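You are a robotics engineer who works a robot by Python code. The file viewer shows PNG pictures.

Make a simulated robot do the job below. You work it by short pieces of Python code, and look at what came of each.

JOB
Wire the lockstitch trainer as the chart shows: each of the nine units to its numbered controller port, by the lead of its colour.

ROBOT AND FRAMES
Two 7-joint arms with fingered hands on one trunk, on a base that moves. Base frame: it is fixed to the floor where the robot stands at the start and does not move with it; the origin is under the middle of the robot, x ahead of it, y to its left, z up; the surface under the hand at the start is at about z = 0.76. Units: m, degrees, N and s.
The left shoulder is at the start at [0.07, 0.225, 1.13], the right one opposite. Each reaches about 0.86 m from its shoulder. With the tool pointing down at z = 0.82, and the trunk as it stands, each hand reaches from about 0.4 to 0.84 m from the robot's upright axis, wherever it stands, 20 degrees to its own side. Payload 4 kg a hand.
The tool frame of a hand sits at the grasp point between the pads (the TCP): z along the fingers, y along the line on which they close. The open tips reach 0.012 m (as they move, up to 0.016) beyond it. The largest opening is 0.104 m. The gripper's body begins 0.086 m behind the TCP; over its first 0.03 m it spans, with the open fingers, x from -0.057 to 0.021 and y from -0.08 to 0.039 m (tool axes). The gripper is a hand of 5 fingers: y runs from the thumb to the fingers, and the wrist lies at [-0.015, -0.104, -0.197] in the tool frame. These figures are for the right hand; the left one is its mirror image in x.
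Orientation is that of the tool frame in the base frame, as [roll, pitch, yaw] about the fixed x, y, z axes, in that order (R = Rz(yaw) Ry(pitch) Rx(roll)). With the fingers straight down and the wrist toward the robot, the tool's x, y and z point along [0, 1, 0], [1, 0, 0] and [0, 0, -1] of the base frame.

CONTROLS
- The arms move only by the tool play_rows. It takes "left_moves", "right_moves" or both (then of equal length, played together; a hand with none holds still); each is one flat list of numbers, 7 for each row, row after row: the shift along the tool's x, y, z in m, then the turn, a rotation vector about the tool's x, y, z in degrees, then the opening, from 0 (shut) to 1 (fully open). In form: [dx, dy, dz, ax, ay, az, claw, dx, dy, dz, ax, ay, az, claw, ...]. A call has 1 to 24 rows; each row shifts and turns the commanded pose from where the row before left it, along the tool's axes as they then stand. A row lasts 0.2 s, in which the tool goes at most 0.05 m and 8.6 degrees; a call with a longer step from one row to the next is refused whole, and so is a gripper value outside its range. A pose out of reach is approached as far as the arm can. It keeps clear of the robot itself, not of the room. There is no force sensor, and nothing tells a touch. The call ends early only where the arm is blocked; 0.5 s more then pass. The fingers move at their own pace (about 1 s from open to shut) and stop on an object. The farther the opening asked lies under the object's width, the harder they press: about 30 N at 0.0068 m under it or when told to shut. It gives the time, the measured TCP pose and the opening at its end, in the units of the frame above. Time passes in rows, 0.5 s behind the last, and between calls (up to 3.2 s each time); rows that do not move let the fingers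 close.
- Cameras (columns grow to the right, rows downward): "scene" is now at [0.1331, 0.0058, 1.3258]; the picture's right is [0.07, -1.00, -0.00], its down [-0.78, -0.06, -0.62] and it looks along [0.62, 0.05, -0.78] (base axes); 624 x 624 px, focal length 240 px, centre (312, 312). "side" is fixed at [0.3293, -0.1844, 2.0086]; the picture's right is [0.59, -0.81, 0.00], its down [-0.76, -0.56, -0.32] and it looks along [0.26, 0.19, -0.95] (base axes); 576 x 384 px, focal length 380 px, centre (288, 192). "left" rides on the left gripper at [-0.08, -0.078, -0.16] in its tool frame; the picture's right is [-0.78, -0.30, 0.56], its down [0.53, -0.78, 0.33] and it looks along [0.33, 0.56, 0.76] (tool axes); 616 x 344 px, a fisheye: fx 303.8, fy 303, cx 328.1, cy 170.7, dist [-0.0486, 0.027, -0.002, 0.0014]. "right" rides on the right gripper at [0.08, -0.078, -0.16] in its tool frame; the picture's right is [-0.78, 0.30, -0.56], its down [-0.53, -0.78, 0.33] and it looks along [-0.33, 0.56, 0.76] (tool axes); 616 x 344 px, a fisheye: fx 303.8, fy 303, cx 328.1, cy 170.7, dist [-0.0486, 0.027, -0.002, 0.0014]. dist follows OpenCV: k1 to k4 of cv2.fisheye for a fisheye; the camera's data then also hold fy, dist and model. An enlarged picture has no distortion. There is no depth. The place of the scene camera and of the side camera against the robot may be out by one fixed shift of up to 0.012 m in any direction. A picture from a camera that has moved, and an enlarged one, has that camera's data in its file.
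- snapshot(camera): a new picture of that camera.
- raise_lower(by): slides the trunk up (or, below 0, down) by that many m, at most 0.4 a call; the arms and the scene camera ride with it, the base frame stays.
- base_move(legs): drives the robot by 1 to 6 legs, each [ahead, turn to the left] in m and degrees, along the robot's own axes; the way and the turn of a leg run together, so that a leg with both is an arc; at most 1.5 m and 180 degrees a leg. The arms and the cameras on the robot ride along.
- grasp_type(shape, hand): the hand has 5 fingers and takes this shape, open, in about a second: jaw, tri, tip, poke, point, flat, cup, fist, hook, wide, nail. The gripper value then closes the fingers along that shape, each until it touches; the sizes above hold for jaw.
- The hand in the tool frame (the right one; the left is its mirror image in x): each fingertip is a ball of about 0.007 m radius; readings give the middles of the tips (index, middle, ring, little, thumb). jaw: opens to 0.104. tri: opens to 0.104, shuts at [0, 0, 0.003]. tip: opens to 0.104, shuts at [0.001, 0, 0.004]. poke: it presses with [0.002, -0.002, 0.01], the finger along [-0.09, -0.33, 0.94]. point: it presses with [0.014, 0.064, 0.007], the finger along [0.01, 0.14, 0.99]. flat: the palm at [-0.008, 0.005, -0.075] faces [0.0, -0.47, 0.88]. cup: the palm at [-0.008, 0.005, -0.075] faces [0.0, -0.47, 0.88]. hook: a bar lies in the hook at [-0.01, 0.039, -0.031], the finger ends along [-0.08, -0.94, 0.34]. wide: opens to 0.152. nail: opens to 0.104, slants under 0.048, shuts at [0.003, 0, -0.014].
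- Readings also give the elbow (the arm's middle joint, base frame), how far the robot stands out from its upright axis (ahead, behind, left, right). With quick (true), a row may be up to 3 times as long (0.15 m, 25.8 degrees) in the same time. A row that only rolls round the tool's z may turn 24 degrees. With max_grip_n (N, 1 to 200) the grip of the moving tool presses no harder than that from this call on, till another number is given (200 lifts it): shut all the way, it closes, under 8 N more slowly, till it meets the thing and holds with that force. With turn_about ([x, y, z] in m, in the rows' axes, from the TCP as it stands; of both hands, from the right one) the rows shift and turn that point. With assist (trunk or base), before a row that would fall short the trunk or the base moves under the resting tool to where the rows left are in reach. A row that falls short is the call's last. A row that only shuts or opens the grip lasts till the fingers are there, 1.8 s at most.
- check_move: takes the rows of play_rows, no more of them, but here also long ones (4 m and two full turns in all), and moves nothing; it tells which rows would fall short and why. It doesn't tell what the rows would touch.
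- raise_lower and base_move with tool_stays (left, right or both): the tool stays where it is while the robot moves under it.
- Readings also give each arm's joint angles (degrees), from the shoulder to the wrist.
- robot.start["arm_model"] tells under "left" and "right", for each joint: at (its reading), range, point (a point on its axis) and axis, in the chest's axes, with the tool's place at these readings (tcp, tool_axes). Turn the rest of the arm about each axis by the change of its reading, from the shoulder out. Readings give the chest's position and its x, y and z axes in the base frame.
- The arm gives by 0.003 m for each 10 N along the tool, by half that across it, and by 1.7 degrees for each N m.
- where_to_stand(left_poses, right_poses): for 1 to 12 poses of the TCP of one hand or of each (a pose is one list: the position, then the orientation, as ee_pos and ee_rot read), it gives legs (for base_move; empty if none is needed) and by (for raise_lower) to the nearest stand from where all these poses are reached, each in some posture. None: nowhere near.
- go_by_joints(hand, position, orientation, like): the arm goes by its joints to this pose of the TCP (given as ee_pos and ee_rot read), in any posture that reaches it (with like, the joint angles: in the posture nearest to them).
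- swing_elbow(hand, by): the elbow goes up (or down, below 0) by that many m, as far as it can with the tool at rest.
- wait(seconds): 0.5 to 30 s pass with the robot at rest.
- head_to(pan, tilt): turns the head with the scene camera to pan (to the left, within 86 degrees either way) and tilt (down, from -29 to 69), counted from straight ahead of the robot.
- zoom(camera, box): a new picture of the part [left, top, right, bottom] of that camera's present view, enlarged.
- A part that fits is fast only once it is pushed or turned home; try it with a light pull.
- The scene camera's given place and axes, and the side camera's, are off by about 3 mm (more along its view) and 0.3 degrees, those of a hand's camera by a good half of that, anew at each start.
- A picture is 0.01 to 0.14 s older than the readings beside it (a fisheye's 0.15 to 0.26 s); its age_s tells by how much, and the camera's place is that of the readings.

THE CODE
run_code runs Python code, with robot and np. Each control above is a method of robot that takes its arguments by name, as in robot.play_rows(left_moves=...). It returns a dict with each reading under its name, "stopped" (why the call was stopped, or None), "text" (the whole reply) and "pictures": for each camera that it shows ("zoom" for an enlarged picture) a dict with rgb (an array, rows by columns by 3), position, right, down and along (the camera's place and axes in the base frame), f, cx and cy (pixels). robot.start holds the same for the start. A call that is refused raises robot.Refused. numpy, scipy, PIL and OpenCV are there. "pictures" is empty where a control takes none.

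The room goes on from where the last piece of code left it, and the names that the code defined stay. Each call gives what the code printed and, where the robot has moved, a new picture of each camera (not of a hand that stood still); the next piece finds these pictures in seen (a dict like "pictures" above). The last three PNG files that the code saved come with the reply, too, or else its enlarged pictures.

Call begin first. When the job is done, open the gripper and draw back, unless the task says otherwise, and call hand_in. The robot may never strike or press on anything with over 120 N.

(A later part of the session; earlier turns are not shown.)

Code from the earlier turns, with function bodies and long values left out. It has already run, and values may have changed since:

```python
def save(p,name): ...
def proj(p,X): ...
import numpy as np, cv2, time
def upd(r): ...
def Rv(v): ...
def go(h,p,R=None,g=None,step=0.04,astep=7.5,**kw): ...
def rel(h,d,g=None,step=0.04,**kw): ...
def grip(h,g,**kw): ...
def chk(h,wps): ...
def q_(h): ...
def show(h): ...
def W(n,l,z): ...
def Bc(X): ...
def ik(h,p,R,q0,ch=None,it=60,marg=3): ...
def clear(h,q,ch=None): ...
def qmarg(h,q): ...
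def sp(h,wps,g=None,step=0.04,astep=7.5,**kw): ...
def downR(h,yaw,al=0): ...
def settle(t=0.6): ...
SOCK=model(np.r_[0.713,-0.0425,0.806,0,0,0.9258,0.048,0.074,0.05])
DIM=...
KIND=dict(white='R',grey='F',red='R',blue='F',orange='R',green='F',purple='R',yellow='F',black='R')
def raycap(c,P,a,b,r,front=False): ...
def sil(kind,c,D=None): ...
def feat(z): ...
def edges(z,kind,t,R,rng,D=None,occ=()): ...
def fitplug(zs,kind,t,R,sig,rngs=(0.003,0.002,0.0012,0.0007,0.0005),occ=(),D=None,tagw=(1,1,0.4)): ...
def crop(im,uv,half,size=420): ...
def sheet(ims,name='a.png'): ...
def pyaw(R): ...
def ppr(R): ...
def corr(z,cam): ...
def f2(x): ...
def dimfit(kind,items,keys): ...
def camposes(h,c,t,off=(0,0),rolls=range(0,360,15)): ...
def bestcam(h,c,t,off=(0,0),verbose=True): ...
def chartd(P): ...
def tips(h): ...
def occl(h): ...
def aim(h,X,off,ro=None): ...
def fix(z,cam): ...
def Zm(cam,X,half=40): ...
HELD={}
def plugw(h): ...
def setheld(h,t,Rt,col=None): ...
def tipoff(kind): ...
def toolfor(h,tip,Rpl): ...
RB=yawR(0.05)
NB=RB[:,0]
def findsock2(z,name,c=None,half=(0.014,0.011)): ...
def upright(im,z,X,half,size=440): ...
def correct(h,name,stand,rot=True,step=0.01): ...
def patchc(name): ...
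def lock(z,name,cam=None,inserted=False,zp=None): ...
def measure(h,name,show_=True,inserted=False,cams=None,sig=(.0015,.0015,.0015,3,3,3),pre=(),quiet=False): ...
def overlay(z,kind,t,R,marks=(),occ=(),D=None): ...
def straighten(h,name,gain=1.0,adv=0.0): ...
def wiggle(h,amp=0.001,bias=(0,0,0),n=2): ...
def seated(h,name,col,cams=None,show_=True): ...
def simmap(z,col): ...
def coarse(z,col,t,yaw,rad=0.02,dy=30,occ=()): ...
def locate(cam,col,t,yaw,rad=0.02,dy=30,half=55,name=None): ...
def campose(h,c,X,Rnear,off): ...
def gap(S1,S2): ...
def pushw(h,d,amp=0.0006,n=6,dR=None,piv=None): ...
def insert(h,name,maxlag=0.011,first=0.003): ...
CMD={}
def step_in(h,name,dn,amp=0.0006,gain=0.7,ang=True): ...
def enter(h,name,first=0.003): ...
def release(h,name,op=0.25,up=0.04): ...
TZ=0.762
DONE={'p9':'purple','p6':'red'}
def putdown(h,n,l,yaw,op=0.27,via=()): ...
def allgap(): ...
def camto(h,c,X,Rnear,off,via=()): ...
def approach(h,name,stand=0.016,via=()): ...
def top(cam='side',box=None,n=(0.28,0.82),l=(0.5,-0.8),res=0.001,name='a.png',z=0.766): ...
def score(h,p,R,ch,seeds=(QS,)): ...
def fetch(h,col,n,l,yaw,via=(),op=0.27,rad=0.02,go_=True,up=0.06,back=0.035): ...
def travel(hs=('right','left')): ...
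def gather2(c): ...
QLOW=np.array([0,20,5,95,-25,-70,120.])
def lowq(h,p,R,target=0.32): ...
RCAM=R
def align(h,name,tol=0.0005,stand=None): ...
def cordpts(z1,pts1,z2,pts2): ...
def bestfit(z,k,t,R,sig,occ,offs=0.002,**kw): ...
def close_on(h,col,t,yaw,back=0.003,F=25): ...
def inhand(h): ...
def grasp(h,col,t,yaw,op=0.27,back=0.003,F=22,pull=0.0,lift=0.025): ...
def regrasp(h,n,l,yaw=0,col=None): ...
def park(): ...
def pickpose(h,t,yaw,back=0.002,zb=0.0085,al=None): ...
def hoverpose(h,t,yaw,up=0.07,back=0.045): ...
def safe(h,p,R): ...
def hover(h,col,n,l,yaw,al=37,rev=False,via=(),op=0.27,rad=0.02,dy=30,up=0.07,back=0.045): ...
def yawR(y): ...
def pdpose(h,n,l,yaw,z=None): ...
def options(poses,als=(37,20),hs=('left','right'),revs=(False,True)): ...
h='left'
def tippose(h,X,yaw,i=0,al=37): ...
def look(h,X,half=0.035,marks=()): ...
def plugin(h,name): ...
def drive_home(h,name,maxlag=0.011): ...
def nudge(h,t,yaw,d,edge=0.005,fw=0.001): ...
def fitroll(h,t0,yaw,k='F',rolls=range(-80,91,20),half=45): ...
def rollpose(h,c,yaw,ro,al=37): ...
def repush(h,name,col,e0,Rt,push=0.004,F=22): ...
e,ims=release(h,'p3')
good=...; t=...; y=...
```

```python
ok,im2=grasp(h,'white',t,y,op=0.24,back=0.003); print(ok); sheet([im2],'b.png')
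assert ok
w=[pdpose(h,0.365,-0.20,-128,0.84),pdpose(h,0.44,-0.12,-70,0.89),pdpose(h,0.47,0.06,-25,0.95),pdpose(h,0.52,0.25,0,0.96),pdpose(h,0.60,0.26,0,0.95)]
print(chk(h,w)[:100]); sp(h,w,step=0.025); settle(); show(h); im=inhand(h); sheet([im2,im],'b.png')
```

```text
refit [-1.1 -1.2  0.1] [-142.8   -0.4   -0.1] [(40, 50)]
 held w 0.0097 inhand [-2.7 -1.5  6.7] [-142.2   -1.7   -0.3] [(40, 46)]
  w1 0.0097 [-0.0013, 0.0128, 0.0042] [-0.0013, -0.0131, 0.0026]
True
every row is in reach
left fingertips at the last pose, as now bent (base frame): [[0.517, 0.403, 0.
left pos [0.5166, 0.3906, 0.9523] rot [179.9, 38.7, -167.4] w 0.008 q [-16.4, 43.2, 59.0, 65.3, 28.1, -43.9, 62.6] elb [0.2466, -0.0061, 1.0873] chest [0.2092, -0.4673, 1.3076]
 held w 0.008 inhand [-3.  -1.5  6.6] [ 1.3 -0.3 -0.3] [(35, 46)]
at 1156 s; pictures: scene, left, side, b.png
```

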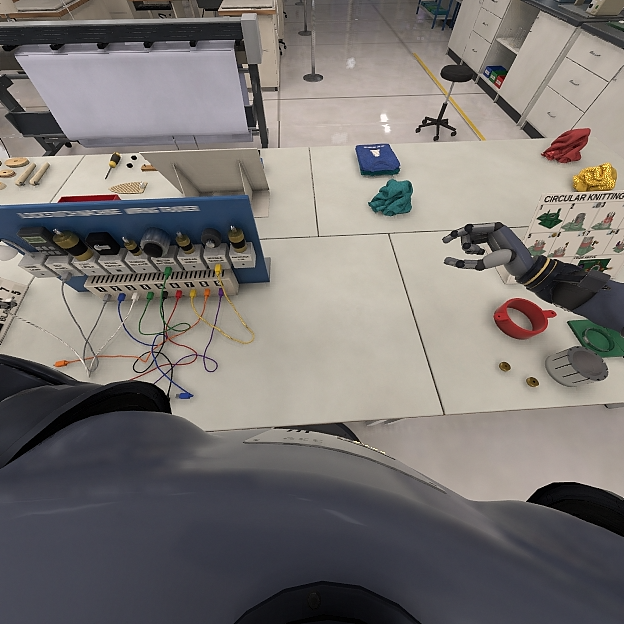

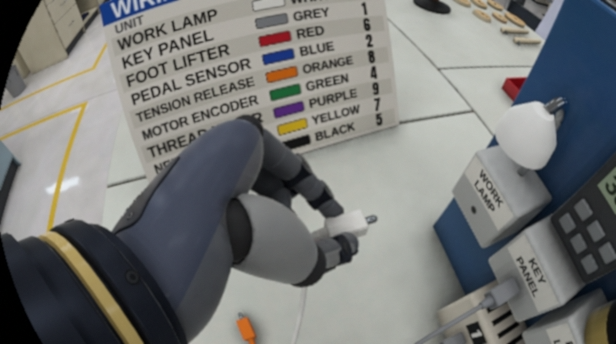

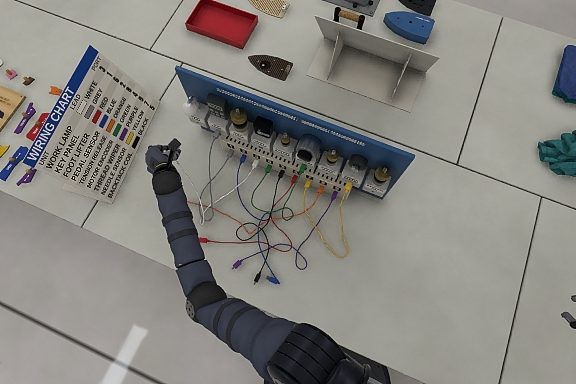

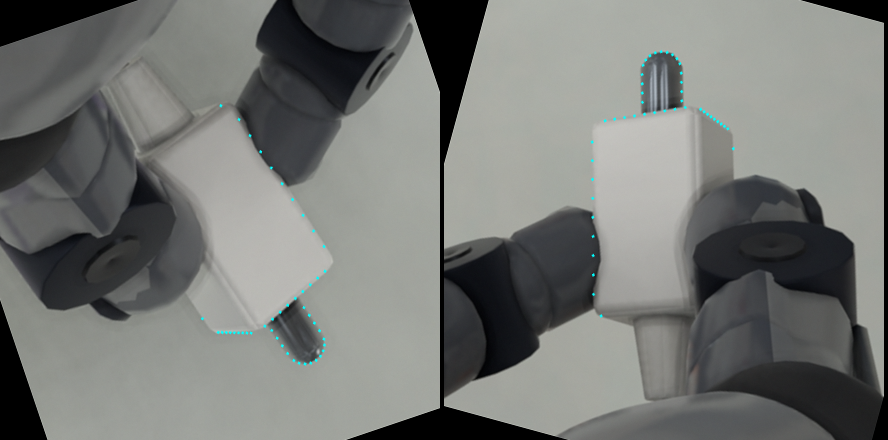

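```python
camto('right',(0.41,-0.36,1.07),SOCK['u1'],RCAM,(-60,-30),via=[W(0,-0.2,0.03)])
X0=W(0.72,0.2535,1.01); ims=[]; ZS={}
for c,hf in (('left',70),('right',35),('side',25)):
    z=Zm(c,X0,hf); ZS[c]=z; im=np.ascontiguousarray(z['rgb']).copy()
    for n_ in (0.68,0.70,0.72,0.74):
        for z_ in (0.98,1.0,1.02,1.04):
            u,v=proj(z,W(n_,0.2535,z_)); cv2.circle(im,(int(u),int(v)),3,(255,0,0) if n_==0.70 else (0,200,255),-1)
    ims.append(cv2.resize(im,(520,520)))
save(np.hstack(ims),'a.png')
```

```text
cam gap 0.183 [0.749 0.143 0.194] True
 now 0.182 [0.748 0.144 0.192]
at 1162 s; pictures: scene, right, side, a.png
```

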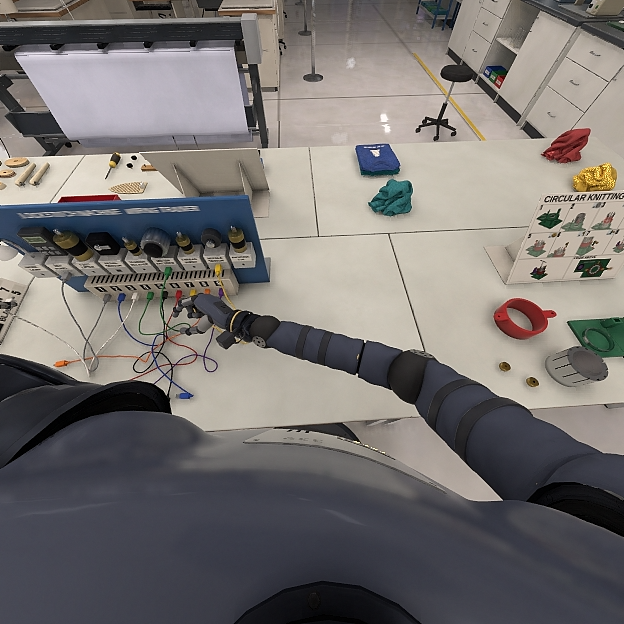

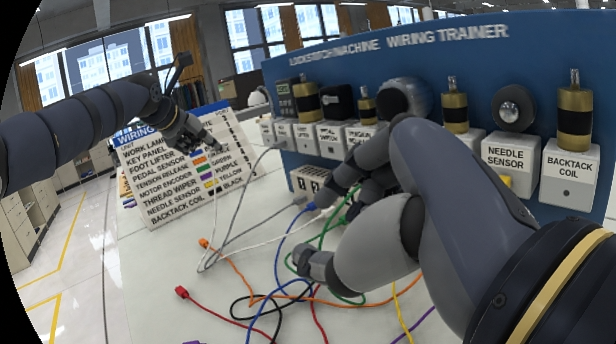

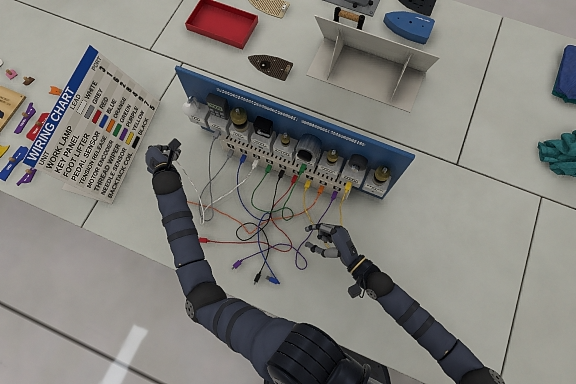

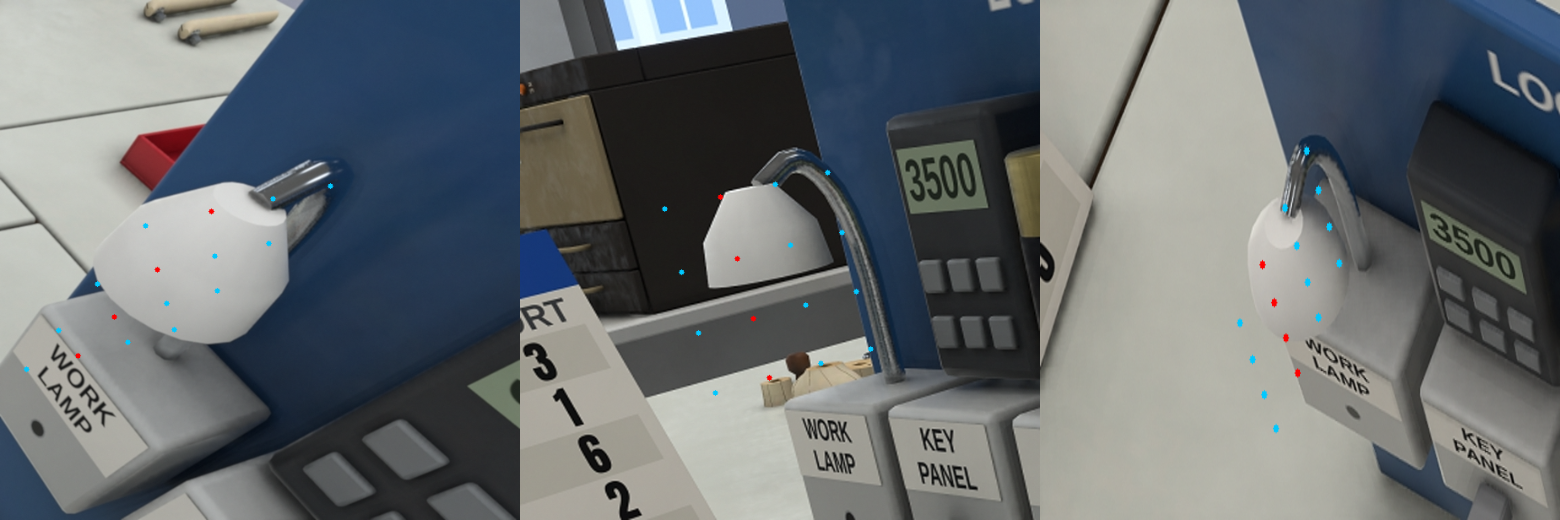

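```python
approach(h,'u1',0.016)
print(align(h,'u1',tol=0.0005)); show(h)
```

```text
left pos [0.5915, 0.3998, 0.9306] rot [179.7, 38.7, -168.9] w 0.008 q [-0.2, 48.2, 46.1, 49.5, 23.2, -37.2, 63.2] elb [0.3143, 0.0065, 1.0983] chest [0.2086, -0.4679, 1.3083]
u1 tip(n,l,z)mm [-16.54   1.04  -0.7 ] ypr [0.4 0.8 0.1] inl [(35, 46), (48, 59)] lock [0.95, 0.95] inhand [-2.2 -0.8  9. ]
u1 tip(n,l,z)mm [-5.33  0.21 -0.82] ypr [0.6 0.5 0.3] inl [(39, 46), (41, 57)] lock [0.96, 0.96] inhand [-2.3 -1.   8.8]
u1 tip(n,l,z)mm [-6.14 -0.32 -0.19] ypr [-0.   0.8 -0. ] inl [(39, 47), (41, 55)] lock [0.96, 0.96] inhand [-2.9 -1.6  6.9]
True
left pos [0.6027, 0.4005, 0.9284] rot [179.7, 38.7, -168.9] w 0.008 q [2.4, 48.8, 44.4, 47.4, 22.2, -36.7, 63.4] elb [0.3239, 0.0095, 1.1042] chest [0.2087, -0.4679, 1.3083]
at 1166 s; pictures: scene, left, side, a.png
```

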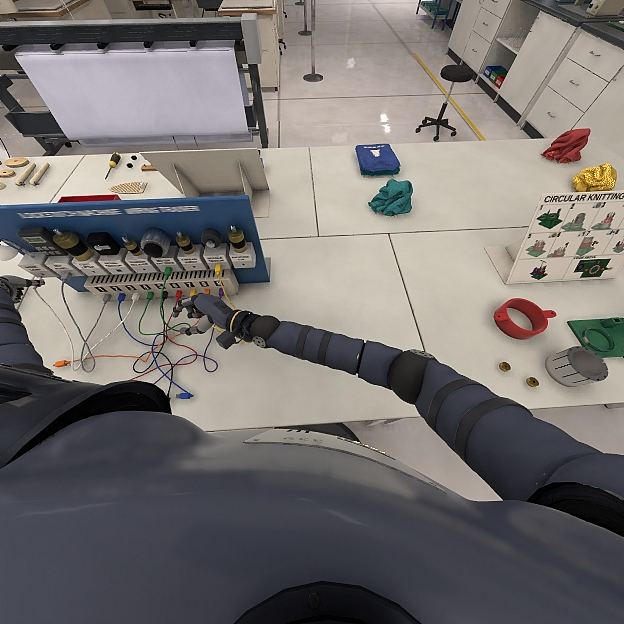

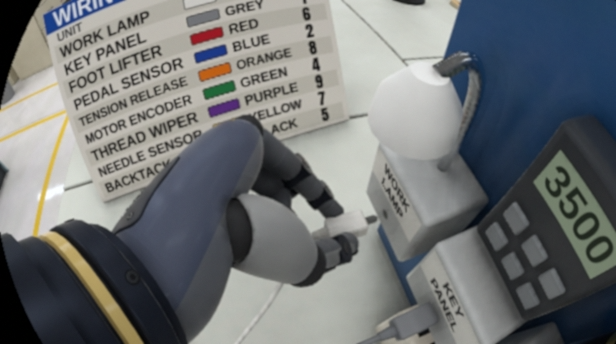

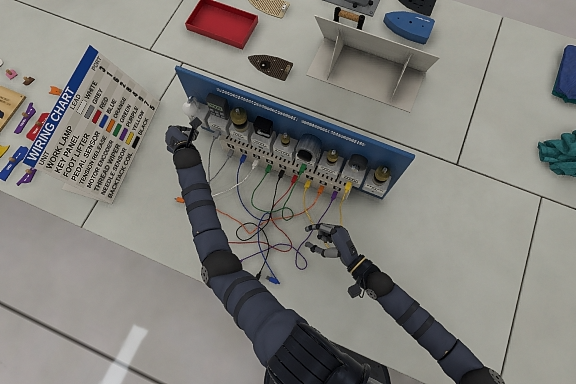

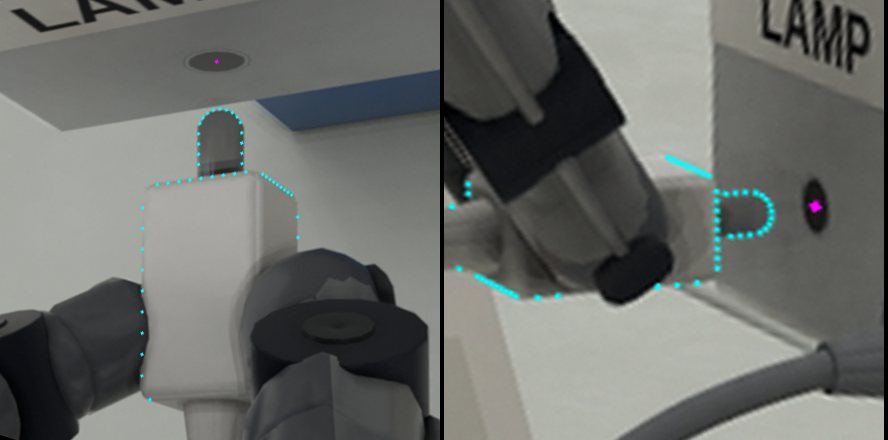

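```python
e=enter(h,'u1',first=0.003)
if e[0]>0.001:
    print(drive_home(h,'u1'))
else: sheet(HELD[h]['ims'])
```

```text
u1 tip(n,l,z)mm [1.86 0.07 0.17] ypr [-0.4  1.3 -0.4] inl [(26, 45), (46, 57)] lock [1.0, 0.98] inhand [-2.5 -1.   7.5]
u1 tip(n,l,z)mm [ 4.33  0.2  -0.05] ypr [-0.6  1.3  0.3] inl [(24, 45), (36, 56)] lock [0.96, 0.99] inhand [-1.6 -0.5  8. ]
   cmd 8.0 lag 3.7 [0.2087, -0.4679, 1.3091]
u1 tip(n,l,z)mm [ 5.82 -0.08  0.06] ypr [-2.8 -0.2  1.6] inl [(28, 46), (36, 54)] lock [0.99, 0.97] inhand [-0.6 -0.5  7.7]
   cmd 13.0 lag 7.2 [0.2075, -0.4685, 1.309]
u1 tip(n,l,z)mm [9.96 0.06 0.13] ypr [1.3 0.1 0.7] inl [(26, 45), (36, 52)] lock [0.97, 0.95] inhand [-1.5 -0.7  7.2]
   cmd 16.8 lag 6.9 [0.2077, -0.4682, 1.309]
True
at 1175 s; pictures: scene, left, side, a.png
```

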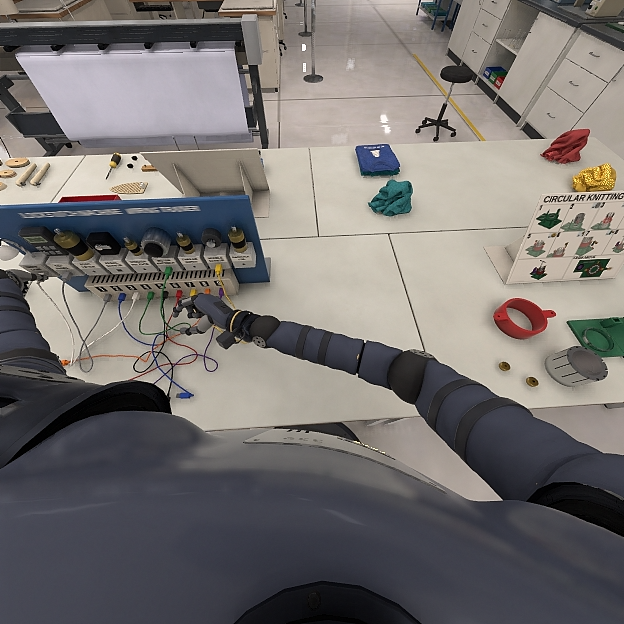

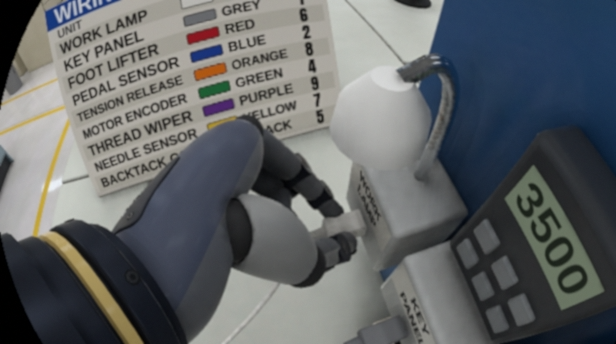

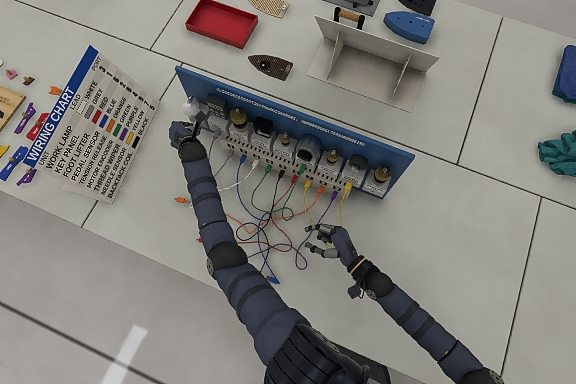

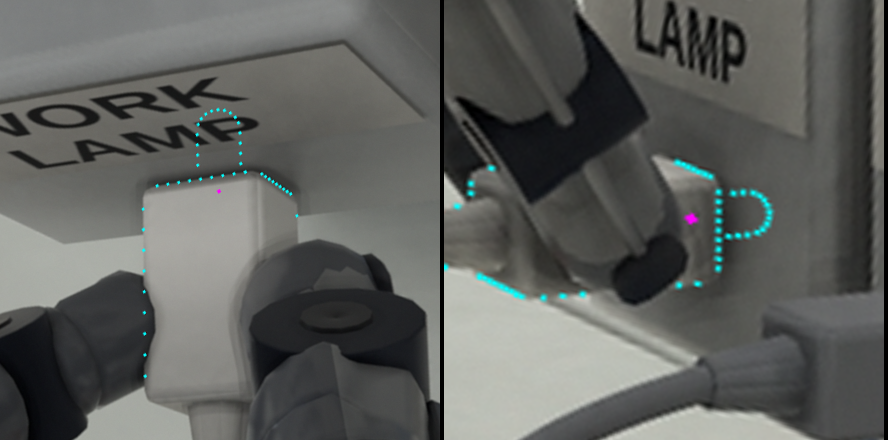

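```python
e,ims=release(h,'u1'); sheet(ims,'b.png')
if abs(e[0])<0.0007: DONE['u1']='white'
sp(h,[(W(0.54,0.25,0.98),downR(h,0,37))])
park(); settle()
top('side',n=(0.28,0.80),l=(0.35,-0.45),res=0.0008,name='a.png');
```

```text
spring [-0.7 -0.1  1.5]
SEATED? u1 white front(n,l,z)mm [-0.04 -0.02  0.02] [1.3 0.3 0.5] [(38, 69), (45, 67)] [0.99, 0.96]
at 1186 s; pictures: scene, right, left, side, b.png, a.png
```

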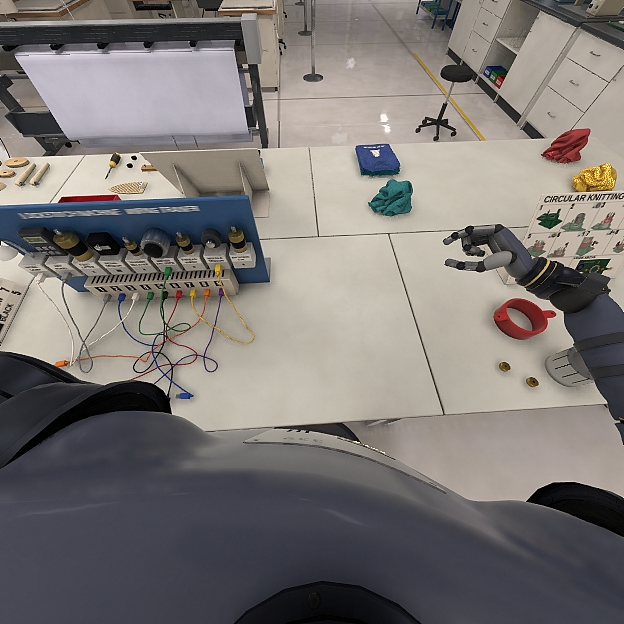

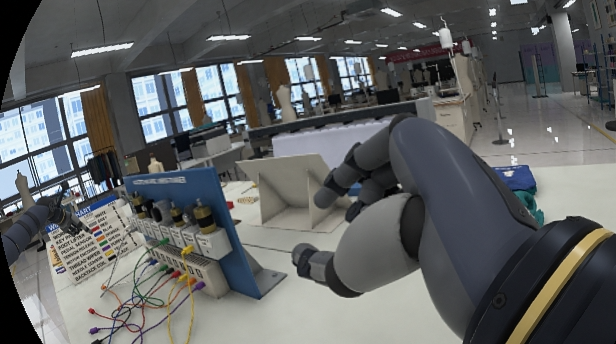

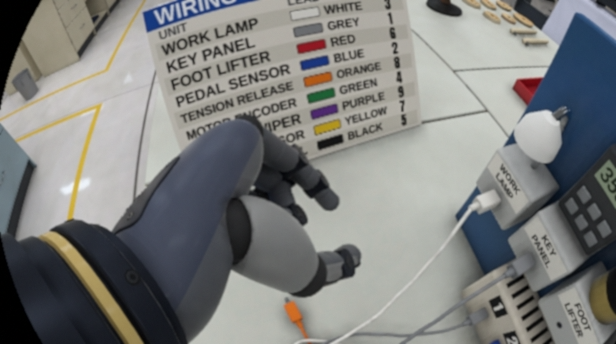

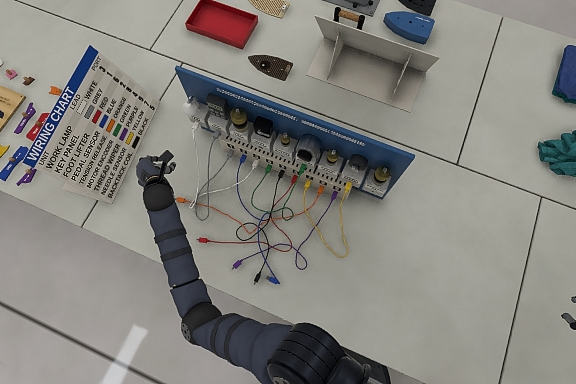

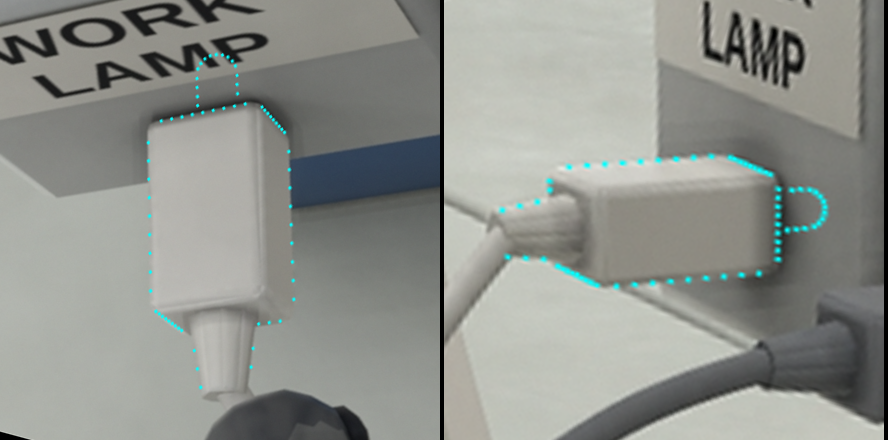

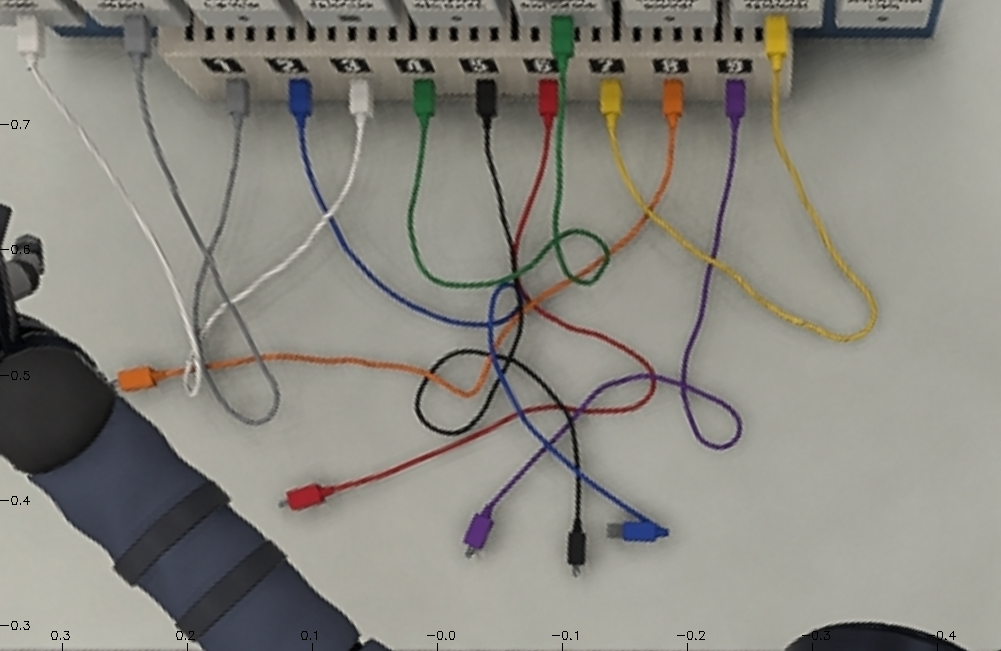

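```python
show('right'); print(np.round(clear('right',q_('right')),3))
t,y,im,good=hover(h,'blue',0.374,-0.158,88,al=37,rev=True,rad=0.012,via=[(W(0.45,0.15,0.95),downR(h,-20,37)),(W(0.44,-0.05,0.88),downR(h,-60,37))]); print(good,y); show(h)
```

```text
right pos [0.7227, -0.6766, 1.1192] rot [124.8, -49.1, 152.5] w 0.0279 q [17.8, 49.6, -19.6, 95.0, 138.8, -47.1, -34.4] elb [0.3438, -0.9487, 1.1086] chest [0.2095, -0.4683, 1.3084]
[1.344 0.488 0.281]
locate blue score 0.9 [ 0.3698 -0.1569  0.7683] [87.9 -0.1  0.2] [(39, 41)]
True 87.88577326184338
left pos [0.3891, -0.0259, 0.843] rot [180.0, 37.1, 101.2] w 0.0268 q [-47.7, 13.8, 51.5, 96.0, 97.7, -68.2, -40.6] elb [0.069, -0.1417, 1.0846] chest [0.2094, -0.4686, 1.3079]
at 1190 s; pictures: scene, left, side, a.png
```

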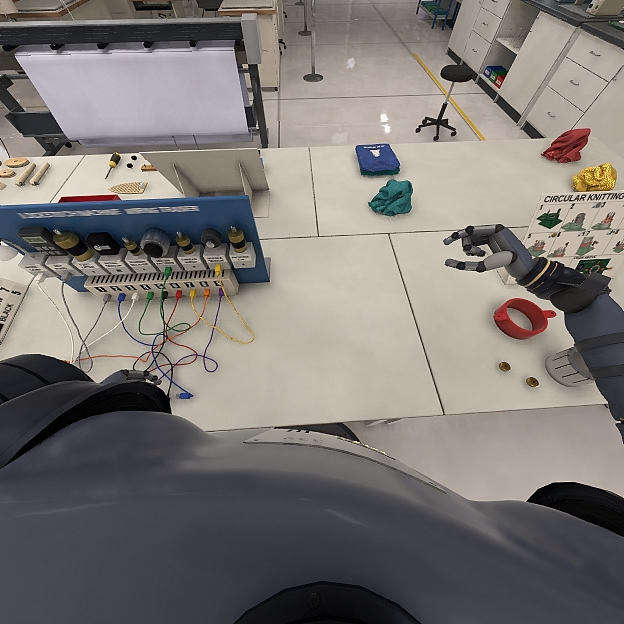

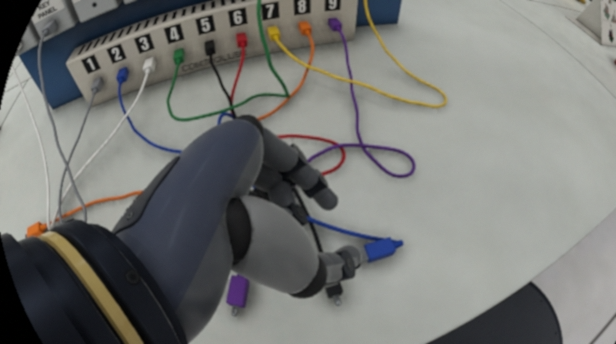

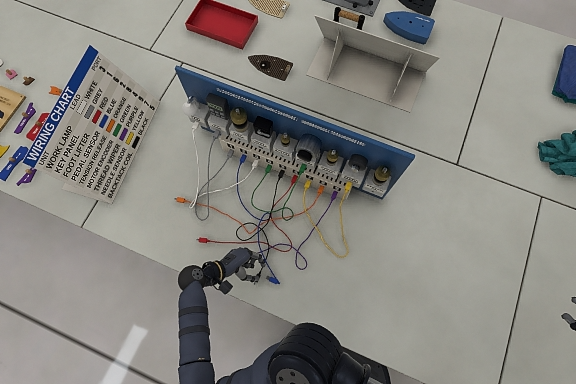

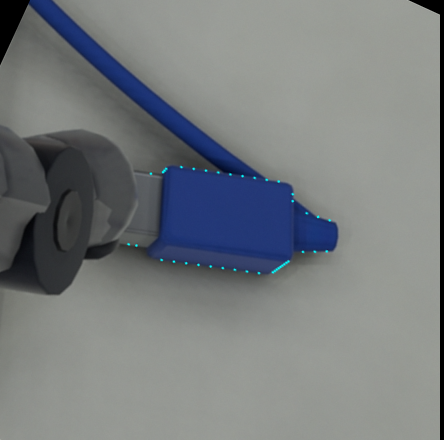

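```python
d=yawR(y)[:,0]; Bp=np.array([t[0],t[1],TZ+0.0078])-0.022*d
def arc(a,r=0.0425): return Bp+r*yawR(a)[:,0]
w=[tippose(h,arc(y-19.5)+[0,0,0.03],-92),tippose(h,arc(y-19.5),-92)]
sp(h,w,step=0.008); settle(); i0=look(h,t)
w=[tippose(h,arc(y-19.5+a,0.0425-0.006*min(1,a/40)),-92) for a in range(15,121,15)]
sp(h,w,step=0.006); rel(h,[0,0,0.03],step=0.01); settle(); i1=look(h,Bp,0.05); sheet([i0,i1])
```

```text
at 1198 s; pictures: scene, left, side, a.png
```

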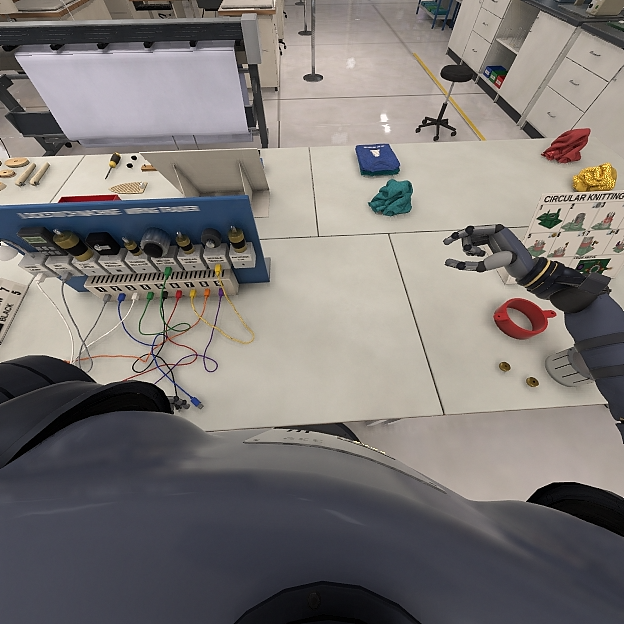

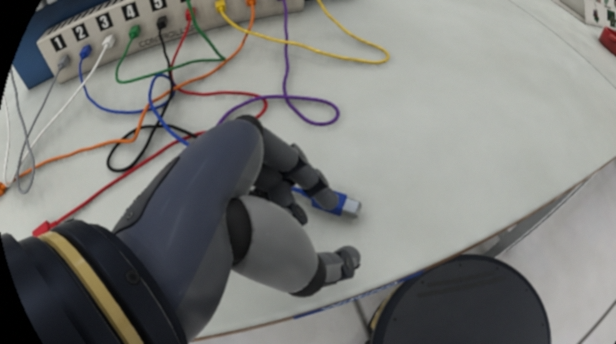

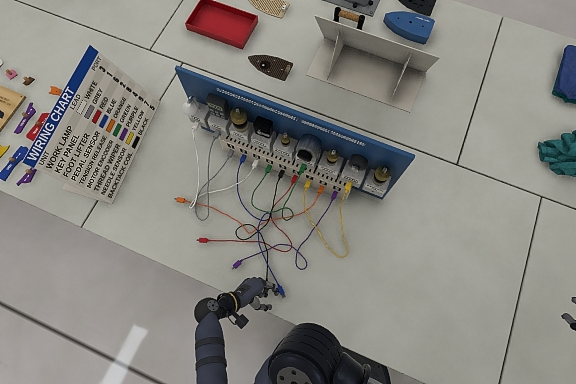

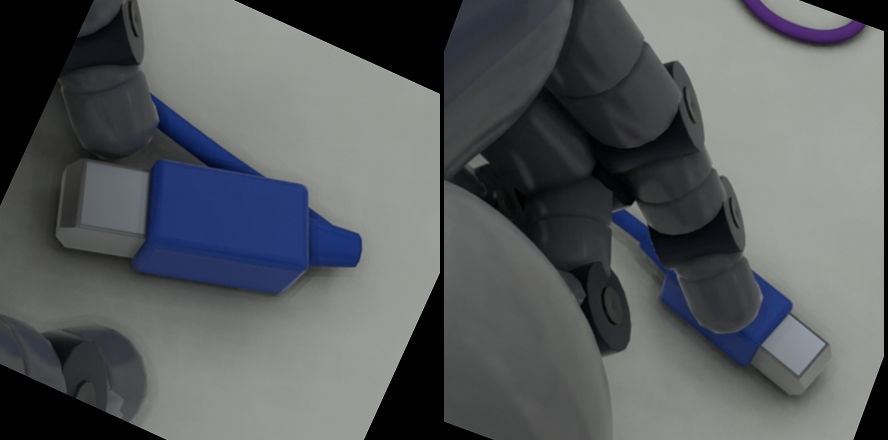

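```python
t,y,im,good=hover(h,'blue',0.352,-0.19,-135,al=37,rev=False,rad=0.02); print(good,y); show(h)
assert good
ok,im2=grasp(h,'blue',t,y,op=0.24,back=0.003); print(ok); sheet([im,im2],'a.png')
assert ok
w=[pdpose(h,0.37,-0.18,-120,0.84),pdpose(h,0.44,-0.10,-65,0.90),pdpose(h,0.50,0.0,-15,0.95),pdpose(h,0.60,0.03,0,0.95)]
print(chk(h,w)[:100]); sp(h,w,step=0.025); settle(); show(h); im3=inhand(h); sheet([im,im2,im3],'a.png')
```

```text
locate blue score 0.98 [ 0.3523 -0.191   0.7683] [-130.    -0.4   -0. ] [(70, 78)]
True -129.9607101776427
left pos [0.4121, -0.0613, 0.8422] rot [179.7, 37.0, 58.0] w 0.0254 q [-38.4, 32.3, 36.4, 89.0, 96.5, -87.7, -56.6] elb [0.1396, -0.0543, 1.0866] chest [0.2092, -0.4679, 1.3091]
 refit [-1.4 -0.6  0. ] [-130.    -0.2   -0.3] [(49, 62)]
 held w 0.01 inhand [-3.6 -2.4  6.7] [-130.    -1.    -0.4] [(50, 58)]
  w1 0.0124 [-0.0005, 0.0112, 0.0044] [-0.0007, -0.0136, 0.003]
True
every row is in reach
left fingertips at the last pose, as now bent (base frame): [[0.572, 0.178, 0.
left pos [0.5719, 0.1641, 0.9533] rot [179.9, 38.1, -166.8] w 0.0097 q [-2.6, 6.2, 56.8, 111.9, -4.5, -65.4, 64.6] elb [0.2876, -0.1908, 0.9855] chest [0.2093, -0.4681, 1.3088]
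 held w 0.0097 inhand [-4.  -2.3  7.1] [ 2.5 -0.1 -1.2] [(45, 54)]
at 1215 s; pictures: scene, left, side, a.png
```

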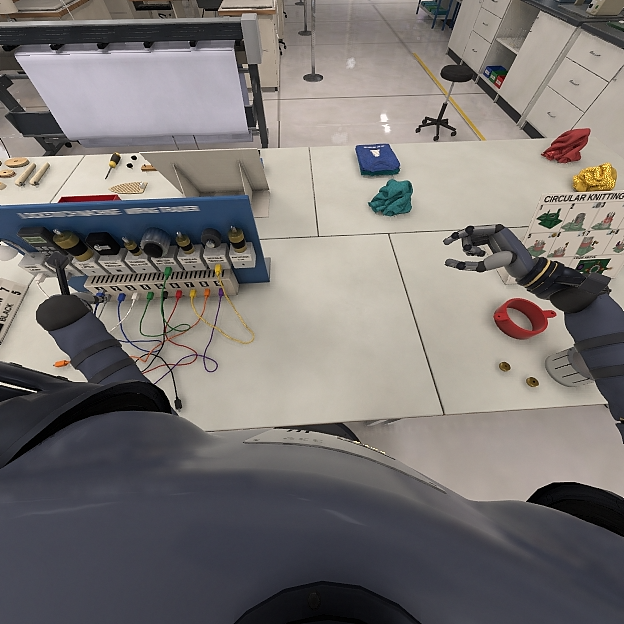

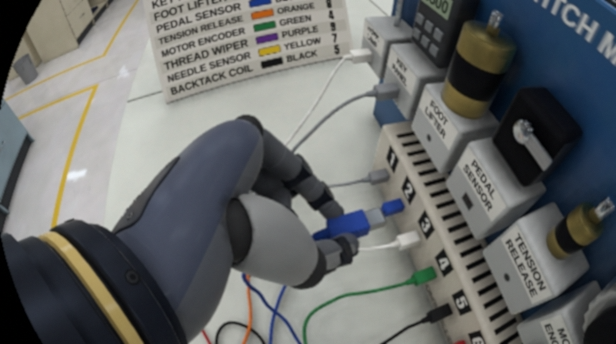

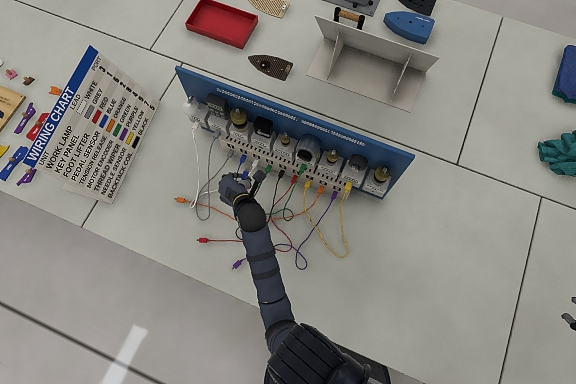

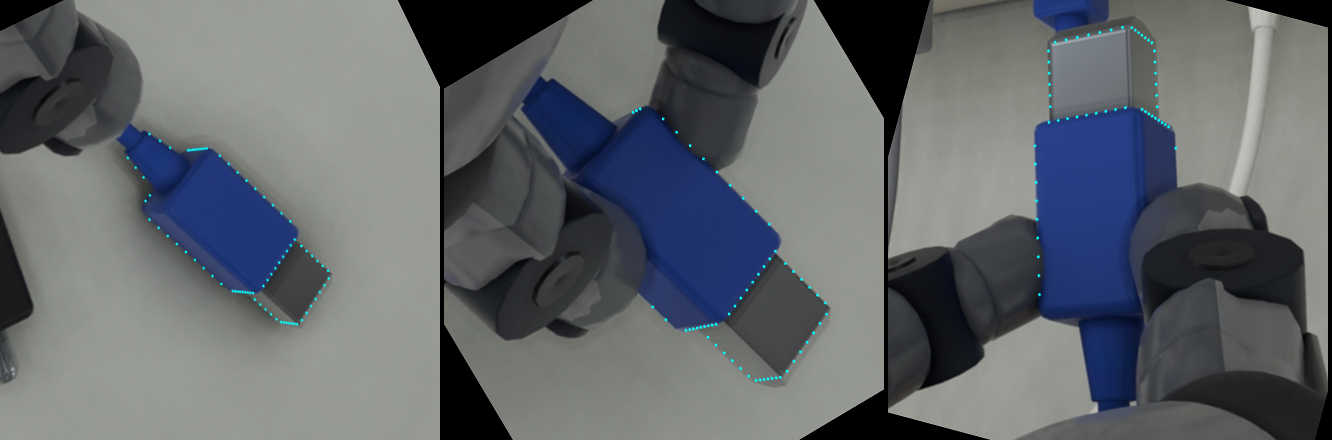

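```python
upd(robot.swing_elbow(hand='left',by=0.05)); show(h)
approach(h,'u4',0.018)
camto('right',(0.43,-0.44,1.03),SOCK['u4'],RCAM,(-60,-30),via=[W(0,-0.15,0.08)]); show('right')
print(align(h,'u4',tol=0.0005))
```

```text
left pos [0.571, 0.1657, 0.9514] rot [179.9, 38.0, -166.7] w 0.0096 q [-24.5, 24.9, 41.4, 111.6, 0.6, -66.3, 97.6] elb [0.1903, -0.092, 1.0378] chest [0.2076, -0.4671, 1.3097]
left pos [0.6402, 0.1855, 0.9293] rot [178.2, 38.1, -170.5] w 0.0087 q [-13.8, 30.1, 33.4, 97.7, -2.6, -61.3, 98.0] elb [0.2477, -0.0701, 1.0329] chest [0.2098, -0.4677, 1.3091]
 cam gap 0.193 [0.825 0.114 0.156] True
 now 0.189 [0.82  0.111 0.158]
right pos [0.5924, -0.1674, 0.9403] rot [131.9, -47.6, 161.2] w 0.0279 q [22.6, -6.2, -64.3, 69.3, 112.4, -15.9, -48.1] elb [0.4035, -0.6484, 1.0107] chest [0.21, -0.4676, 1.3092]
u4 tip(n,l,z)mm [-15.89   2.62  -0.08] ypr [-1.7  2.4  0.1] inl [(33, 59), (49, 63)] lock [0.97, 0.99] inhand [-3.5 -1.4  8.6]
u4 tip(n,l,z)mm [-8.07 -0.66  2.07] ypr [-0.   0.7  0.7] inl [(38, 59), (40, 61)] lock [0.92, 0.91] inhand [-3.4 -1.1  9.1]
u4 tip(n,l,z)mm [-7.76 -0.42 -0.35] ypr [0.  0.5 0.4] inl [(41, 59), (41, 62)] lock [0.92, 0.92] inhand [-3.6 -1.4  8.5]
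True
at 1225 s; pictures: scene, right, left, side, a.png
```

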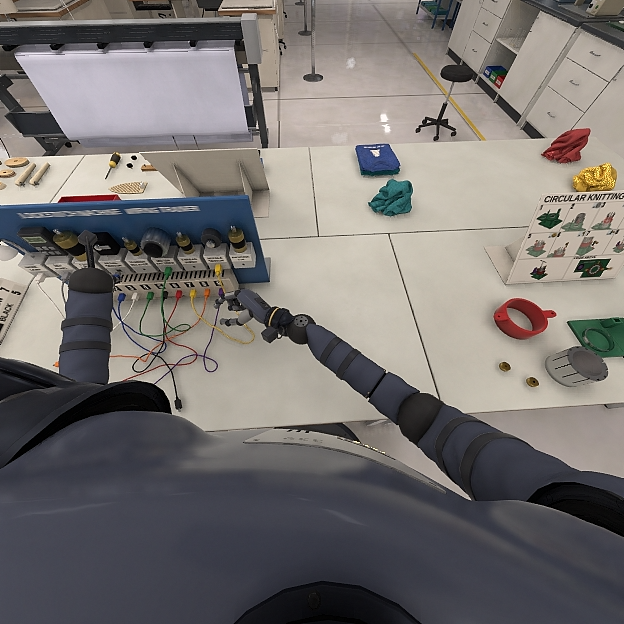

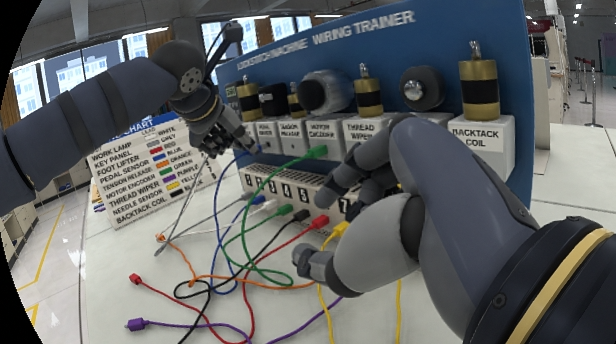

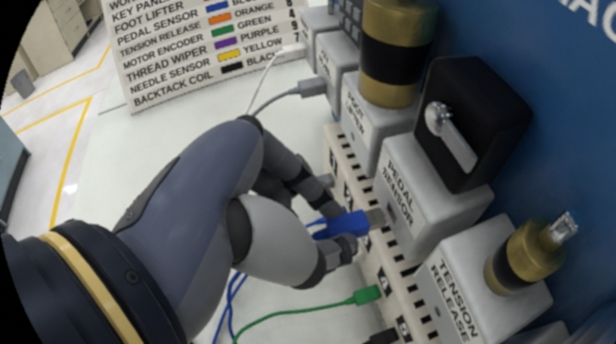

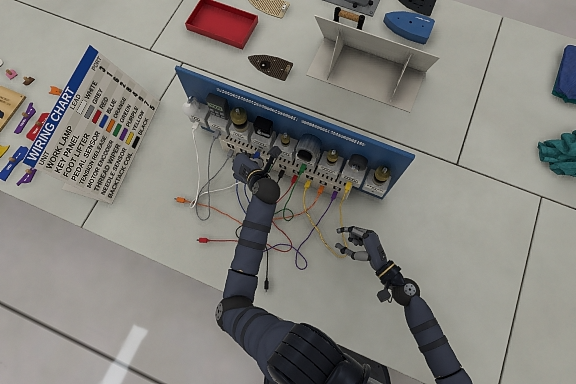

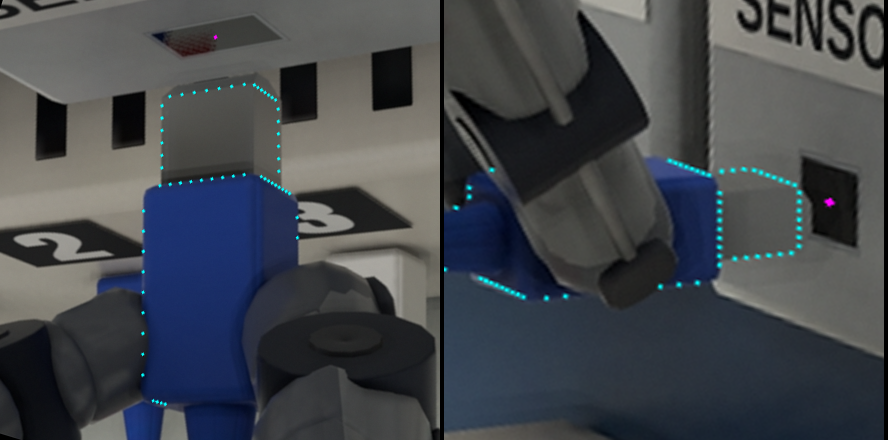

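```python
print(plugin(h,'u4'),DONE)
```

```text
u4 tip(n,l,z)mm [ 0.98 -0.22 -0.18] ypr [-1.5  0.9  1.3] inl [(39, 63), (43, 60)] lock [0.99, 0.99] inhand [-3.  -1.7  8. ]
NOT ENTERED
False {'p9': 'purple', 'p6': 'red', 'p8': 'orange', 'p1': 'grey', 'u2': 'grey', 'p5': 'black', 'p7': 'yellow', 'p4': 'green', 'u6': 'green', 'u8': 'yellow', 'p2': 'blue', 'p3': 'white', 'u1': 'white'}
at 1227 s; pictures: scene, left, side, a.png
```

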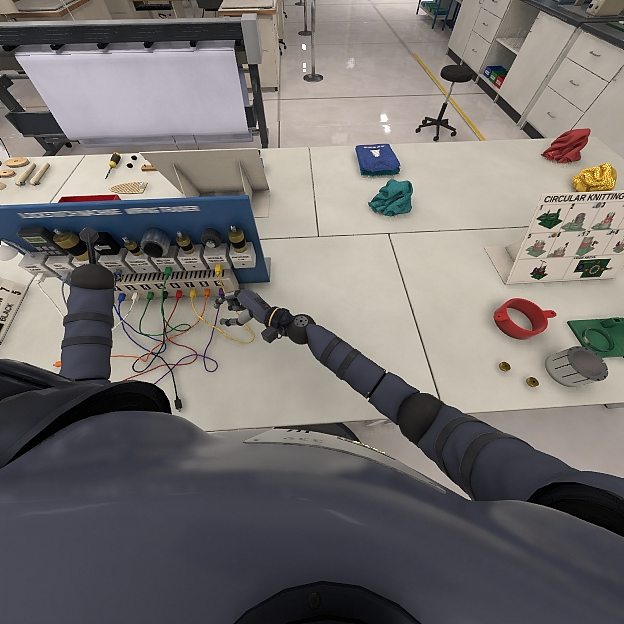

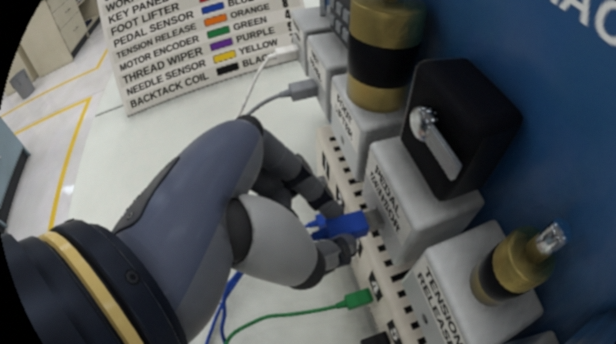

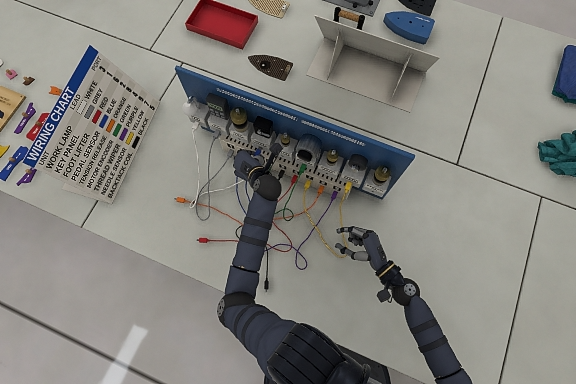

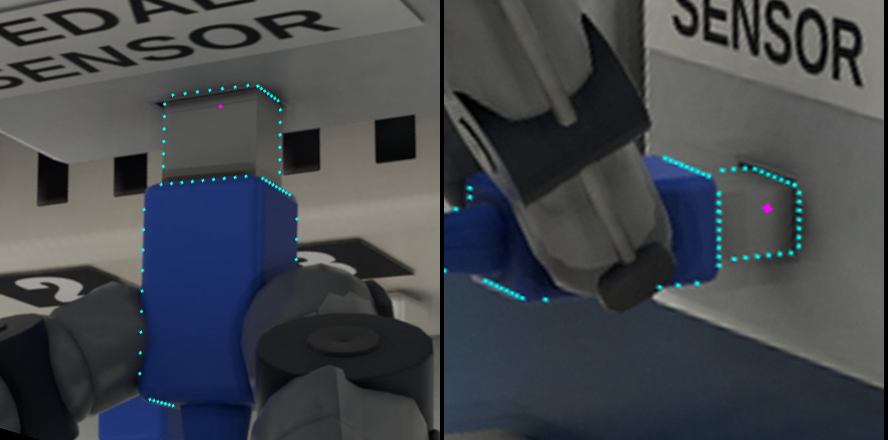

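```python
if drive_home(h,'u4'):
    e,ims=release(h,'u4')
    if abs(e[0])<0.0007: DONE['u4']='blue'
print(DONE)
```

```text
u4 tip(n,l,z)mm [ 4.77 -0.1   0.06] ypr [-0.6  0.2  0.8] inl [(35, 58), (37, 59)] lock [0.97, 0.99] inhand [-3.1 -1.3  7.7]
   cmd 7.5 lag 2.7 [0.2093, -0.4674, 1.3092]
u4 tip(n,l,z)mm [6.38 0.04 0.04] ypr [-1.5  0.2  1.1] inl [(32, 57), (28, 59)] lock [0.93, 0.98] inhand [-2.4 -1.2  7.7]
   cmd 12.5 lag 6.1 [0.2073, -0.4687, 1.308]
u4 tip(n,l,z)mm [10.52 -0.14  0.29] ypr [-1.  -0.2 -1. ] inl [(35, 56), (28, 57)] lock [0.96, 0.86] inhand [-2.4 -1.1  7.6]
   cmd 17.4 lag 6.9 [0.2073, -0.4689, 1.3076]
u4 tip(n,l,z)mm [11.59  0.12  0.1 ] ypr [-0.6 -0.1  0.6] inl [(28, 54), (32, 57)] lock [0.9, 0.83] inhand [-1.7 -0.9  7.4]
   cmd 21.5 lag 9.9 [0.2063, -0.4685, 1.3076]
 spring [ 0.6 -0.2 -1.9]
SEATED? u4 blue front(n,l,z)mm [ 0.09 -0.08 -0.03] [-0.3  0.1 -1.4] [(56, 79), (46, 73)] [0.98, 0.98]
{'p9': 'purple', 'p6': 'red', 'p8': 'orange', 'p1': 'grey', 'u2': 'grey', 'p5': 'black', 'p7': 'yellow', 'p4': 'green', 'u6': 'green', 'u8': 'yellow', 'p2': 'blue', 'p3': 'white', 'u1': 'white', 'u4': 'blue'}
at 1240 s; pictures: scene, left, side, a.png
```

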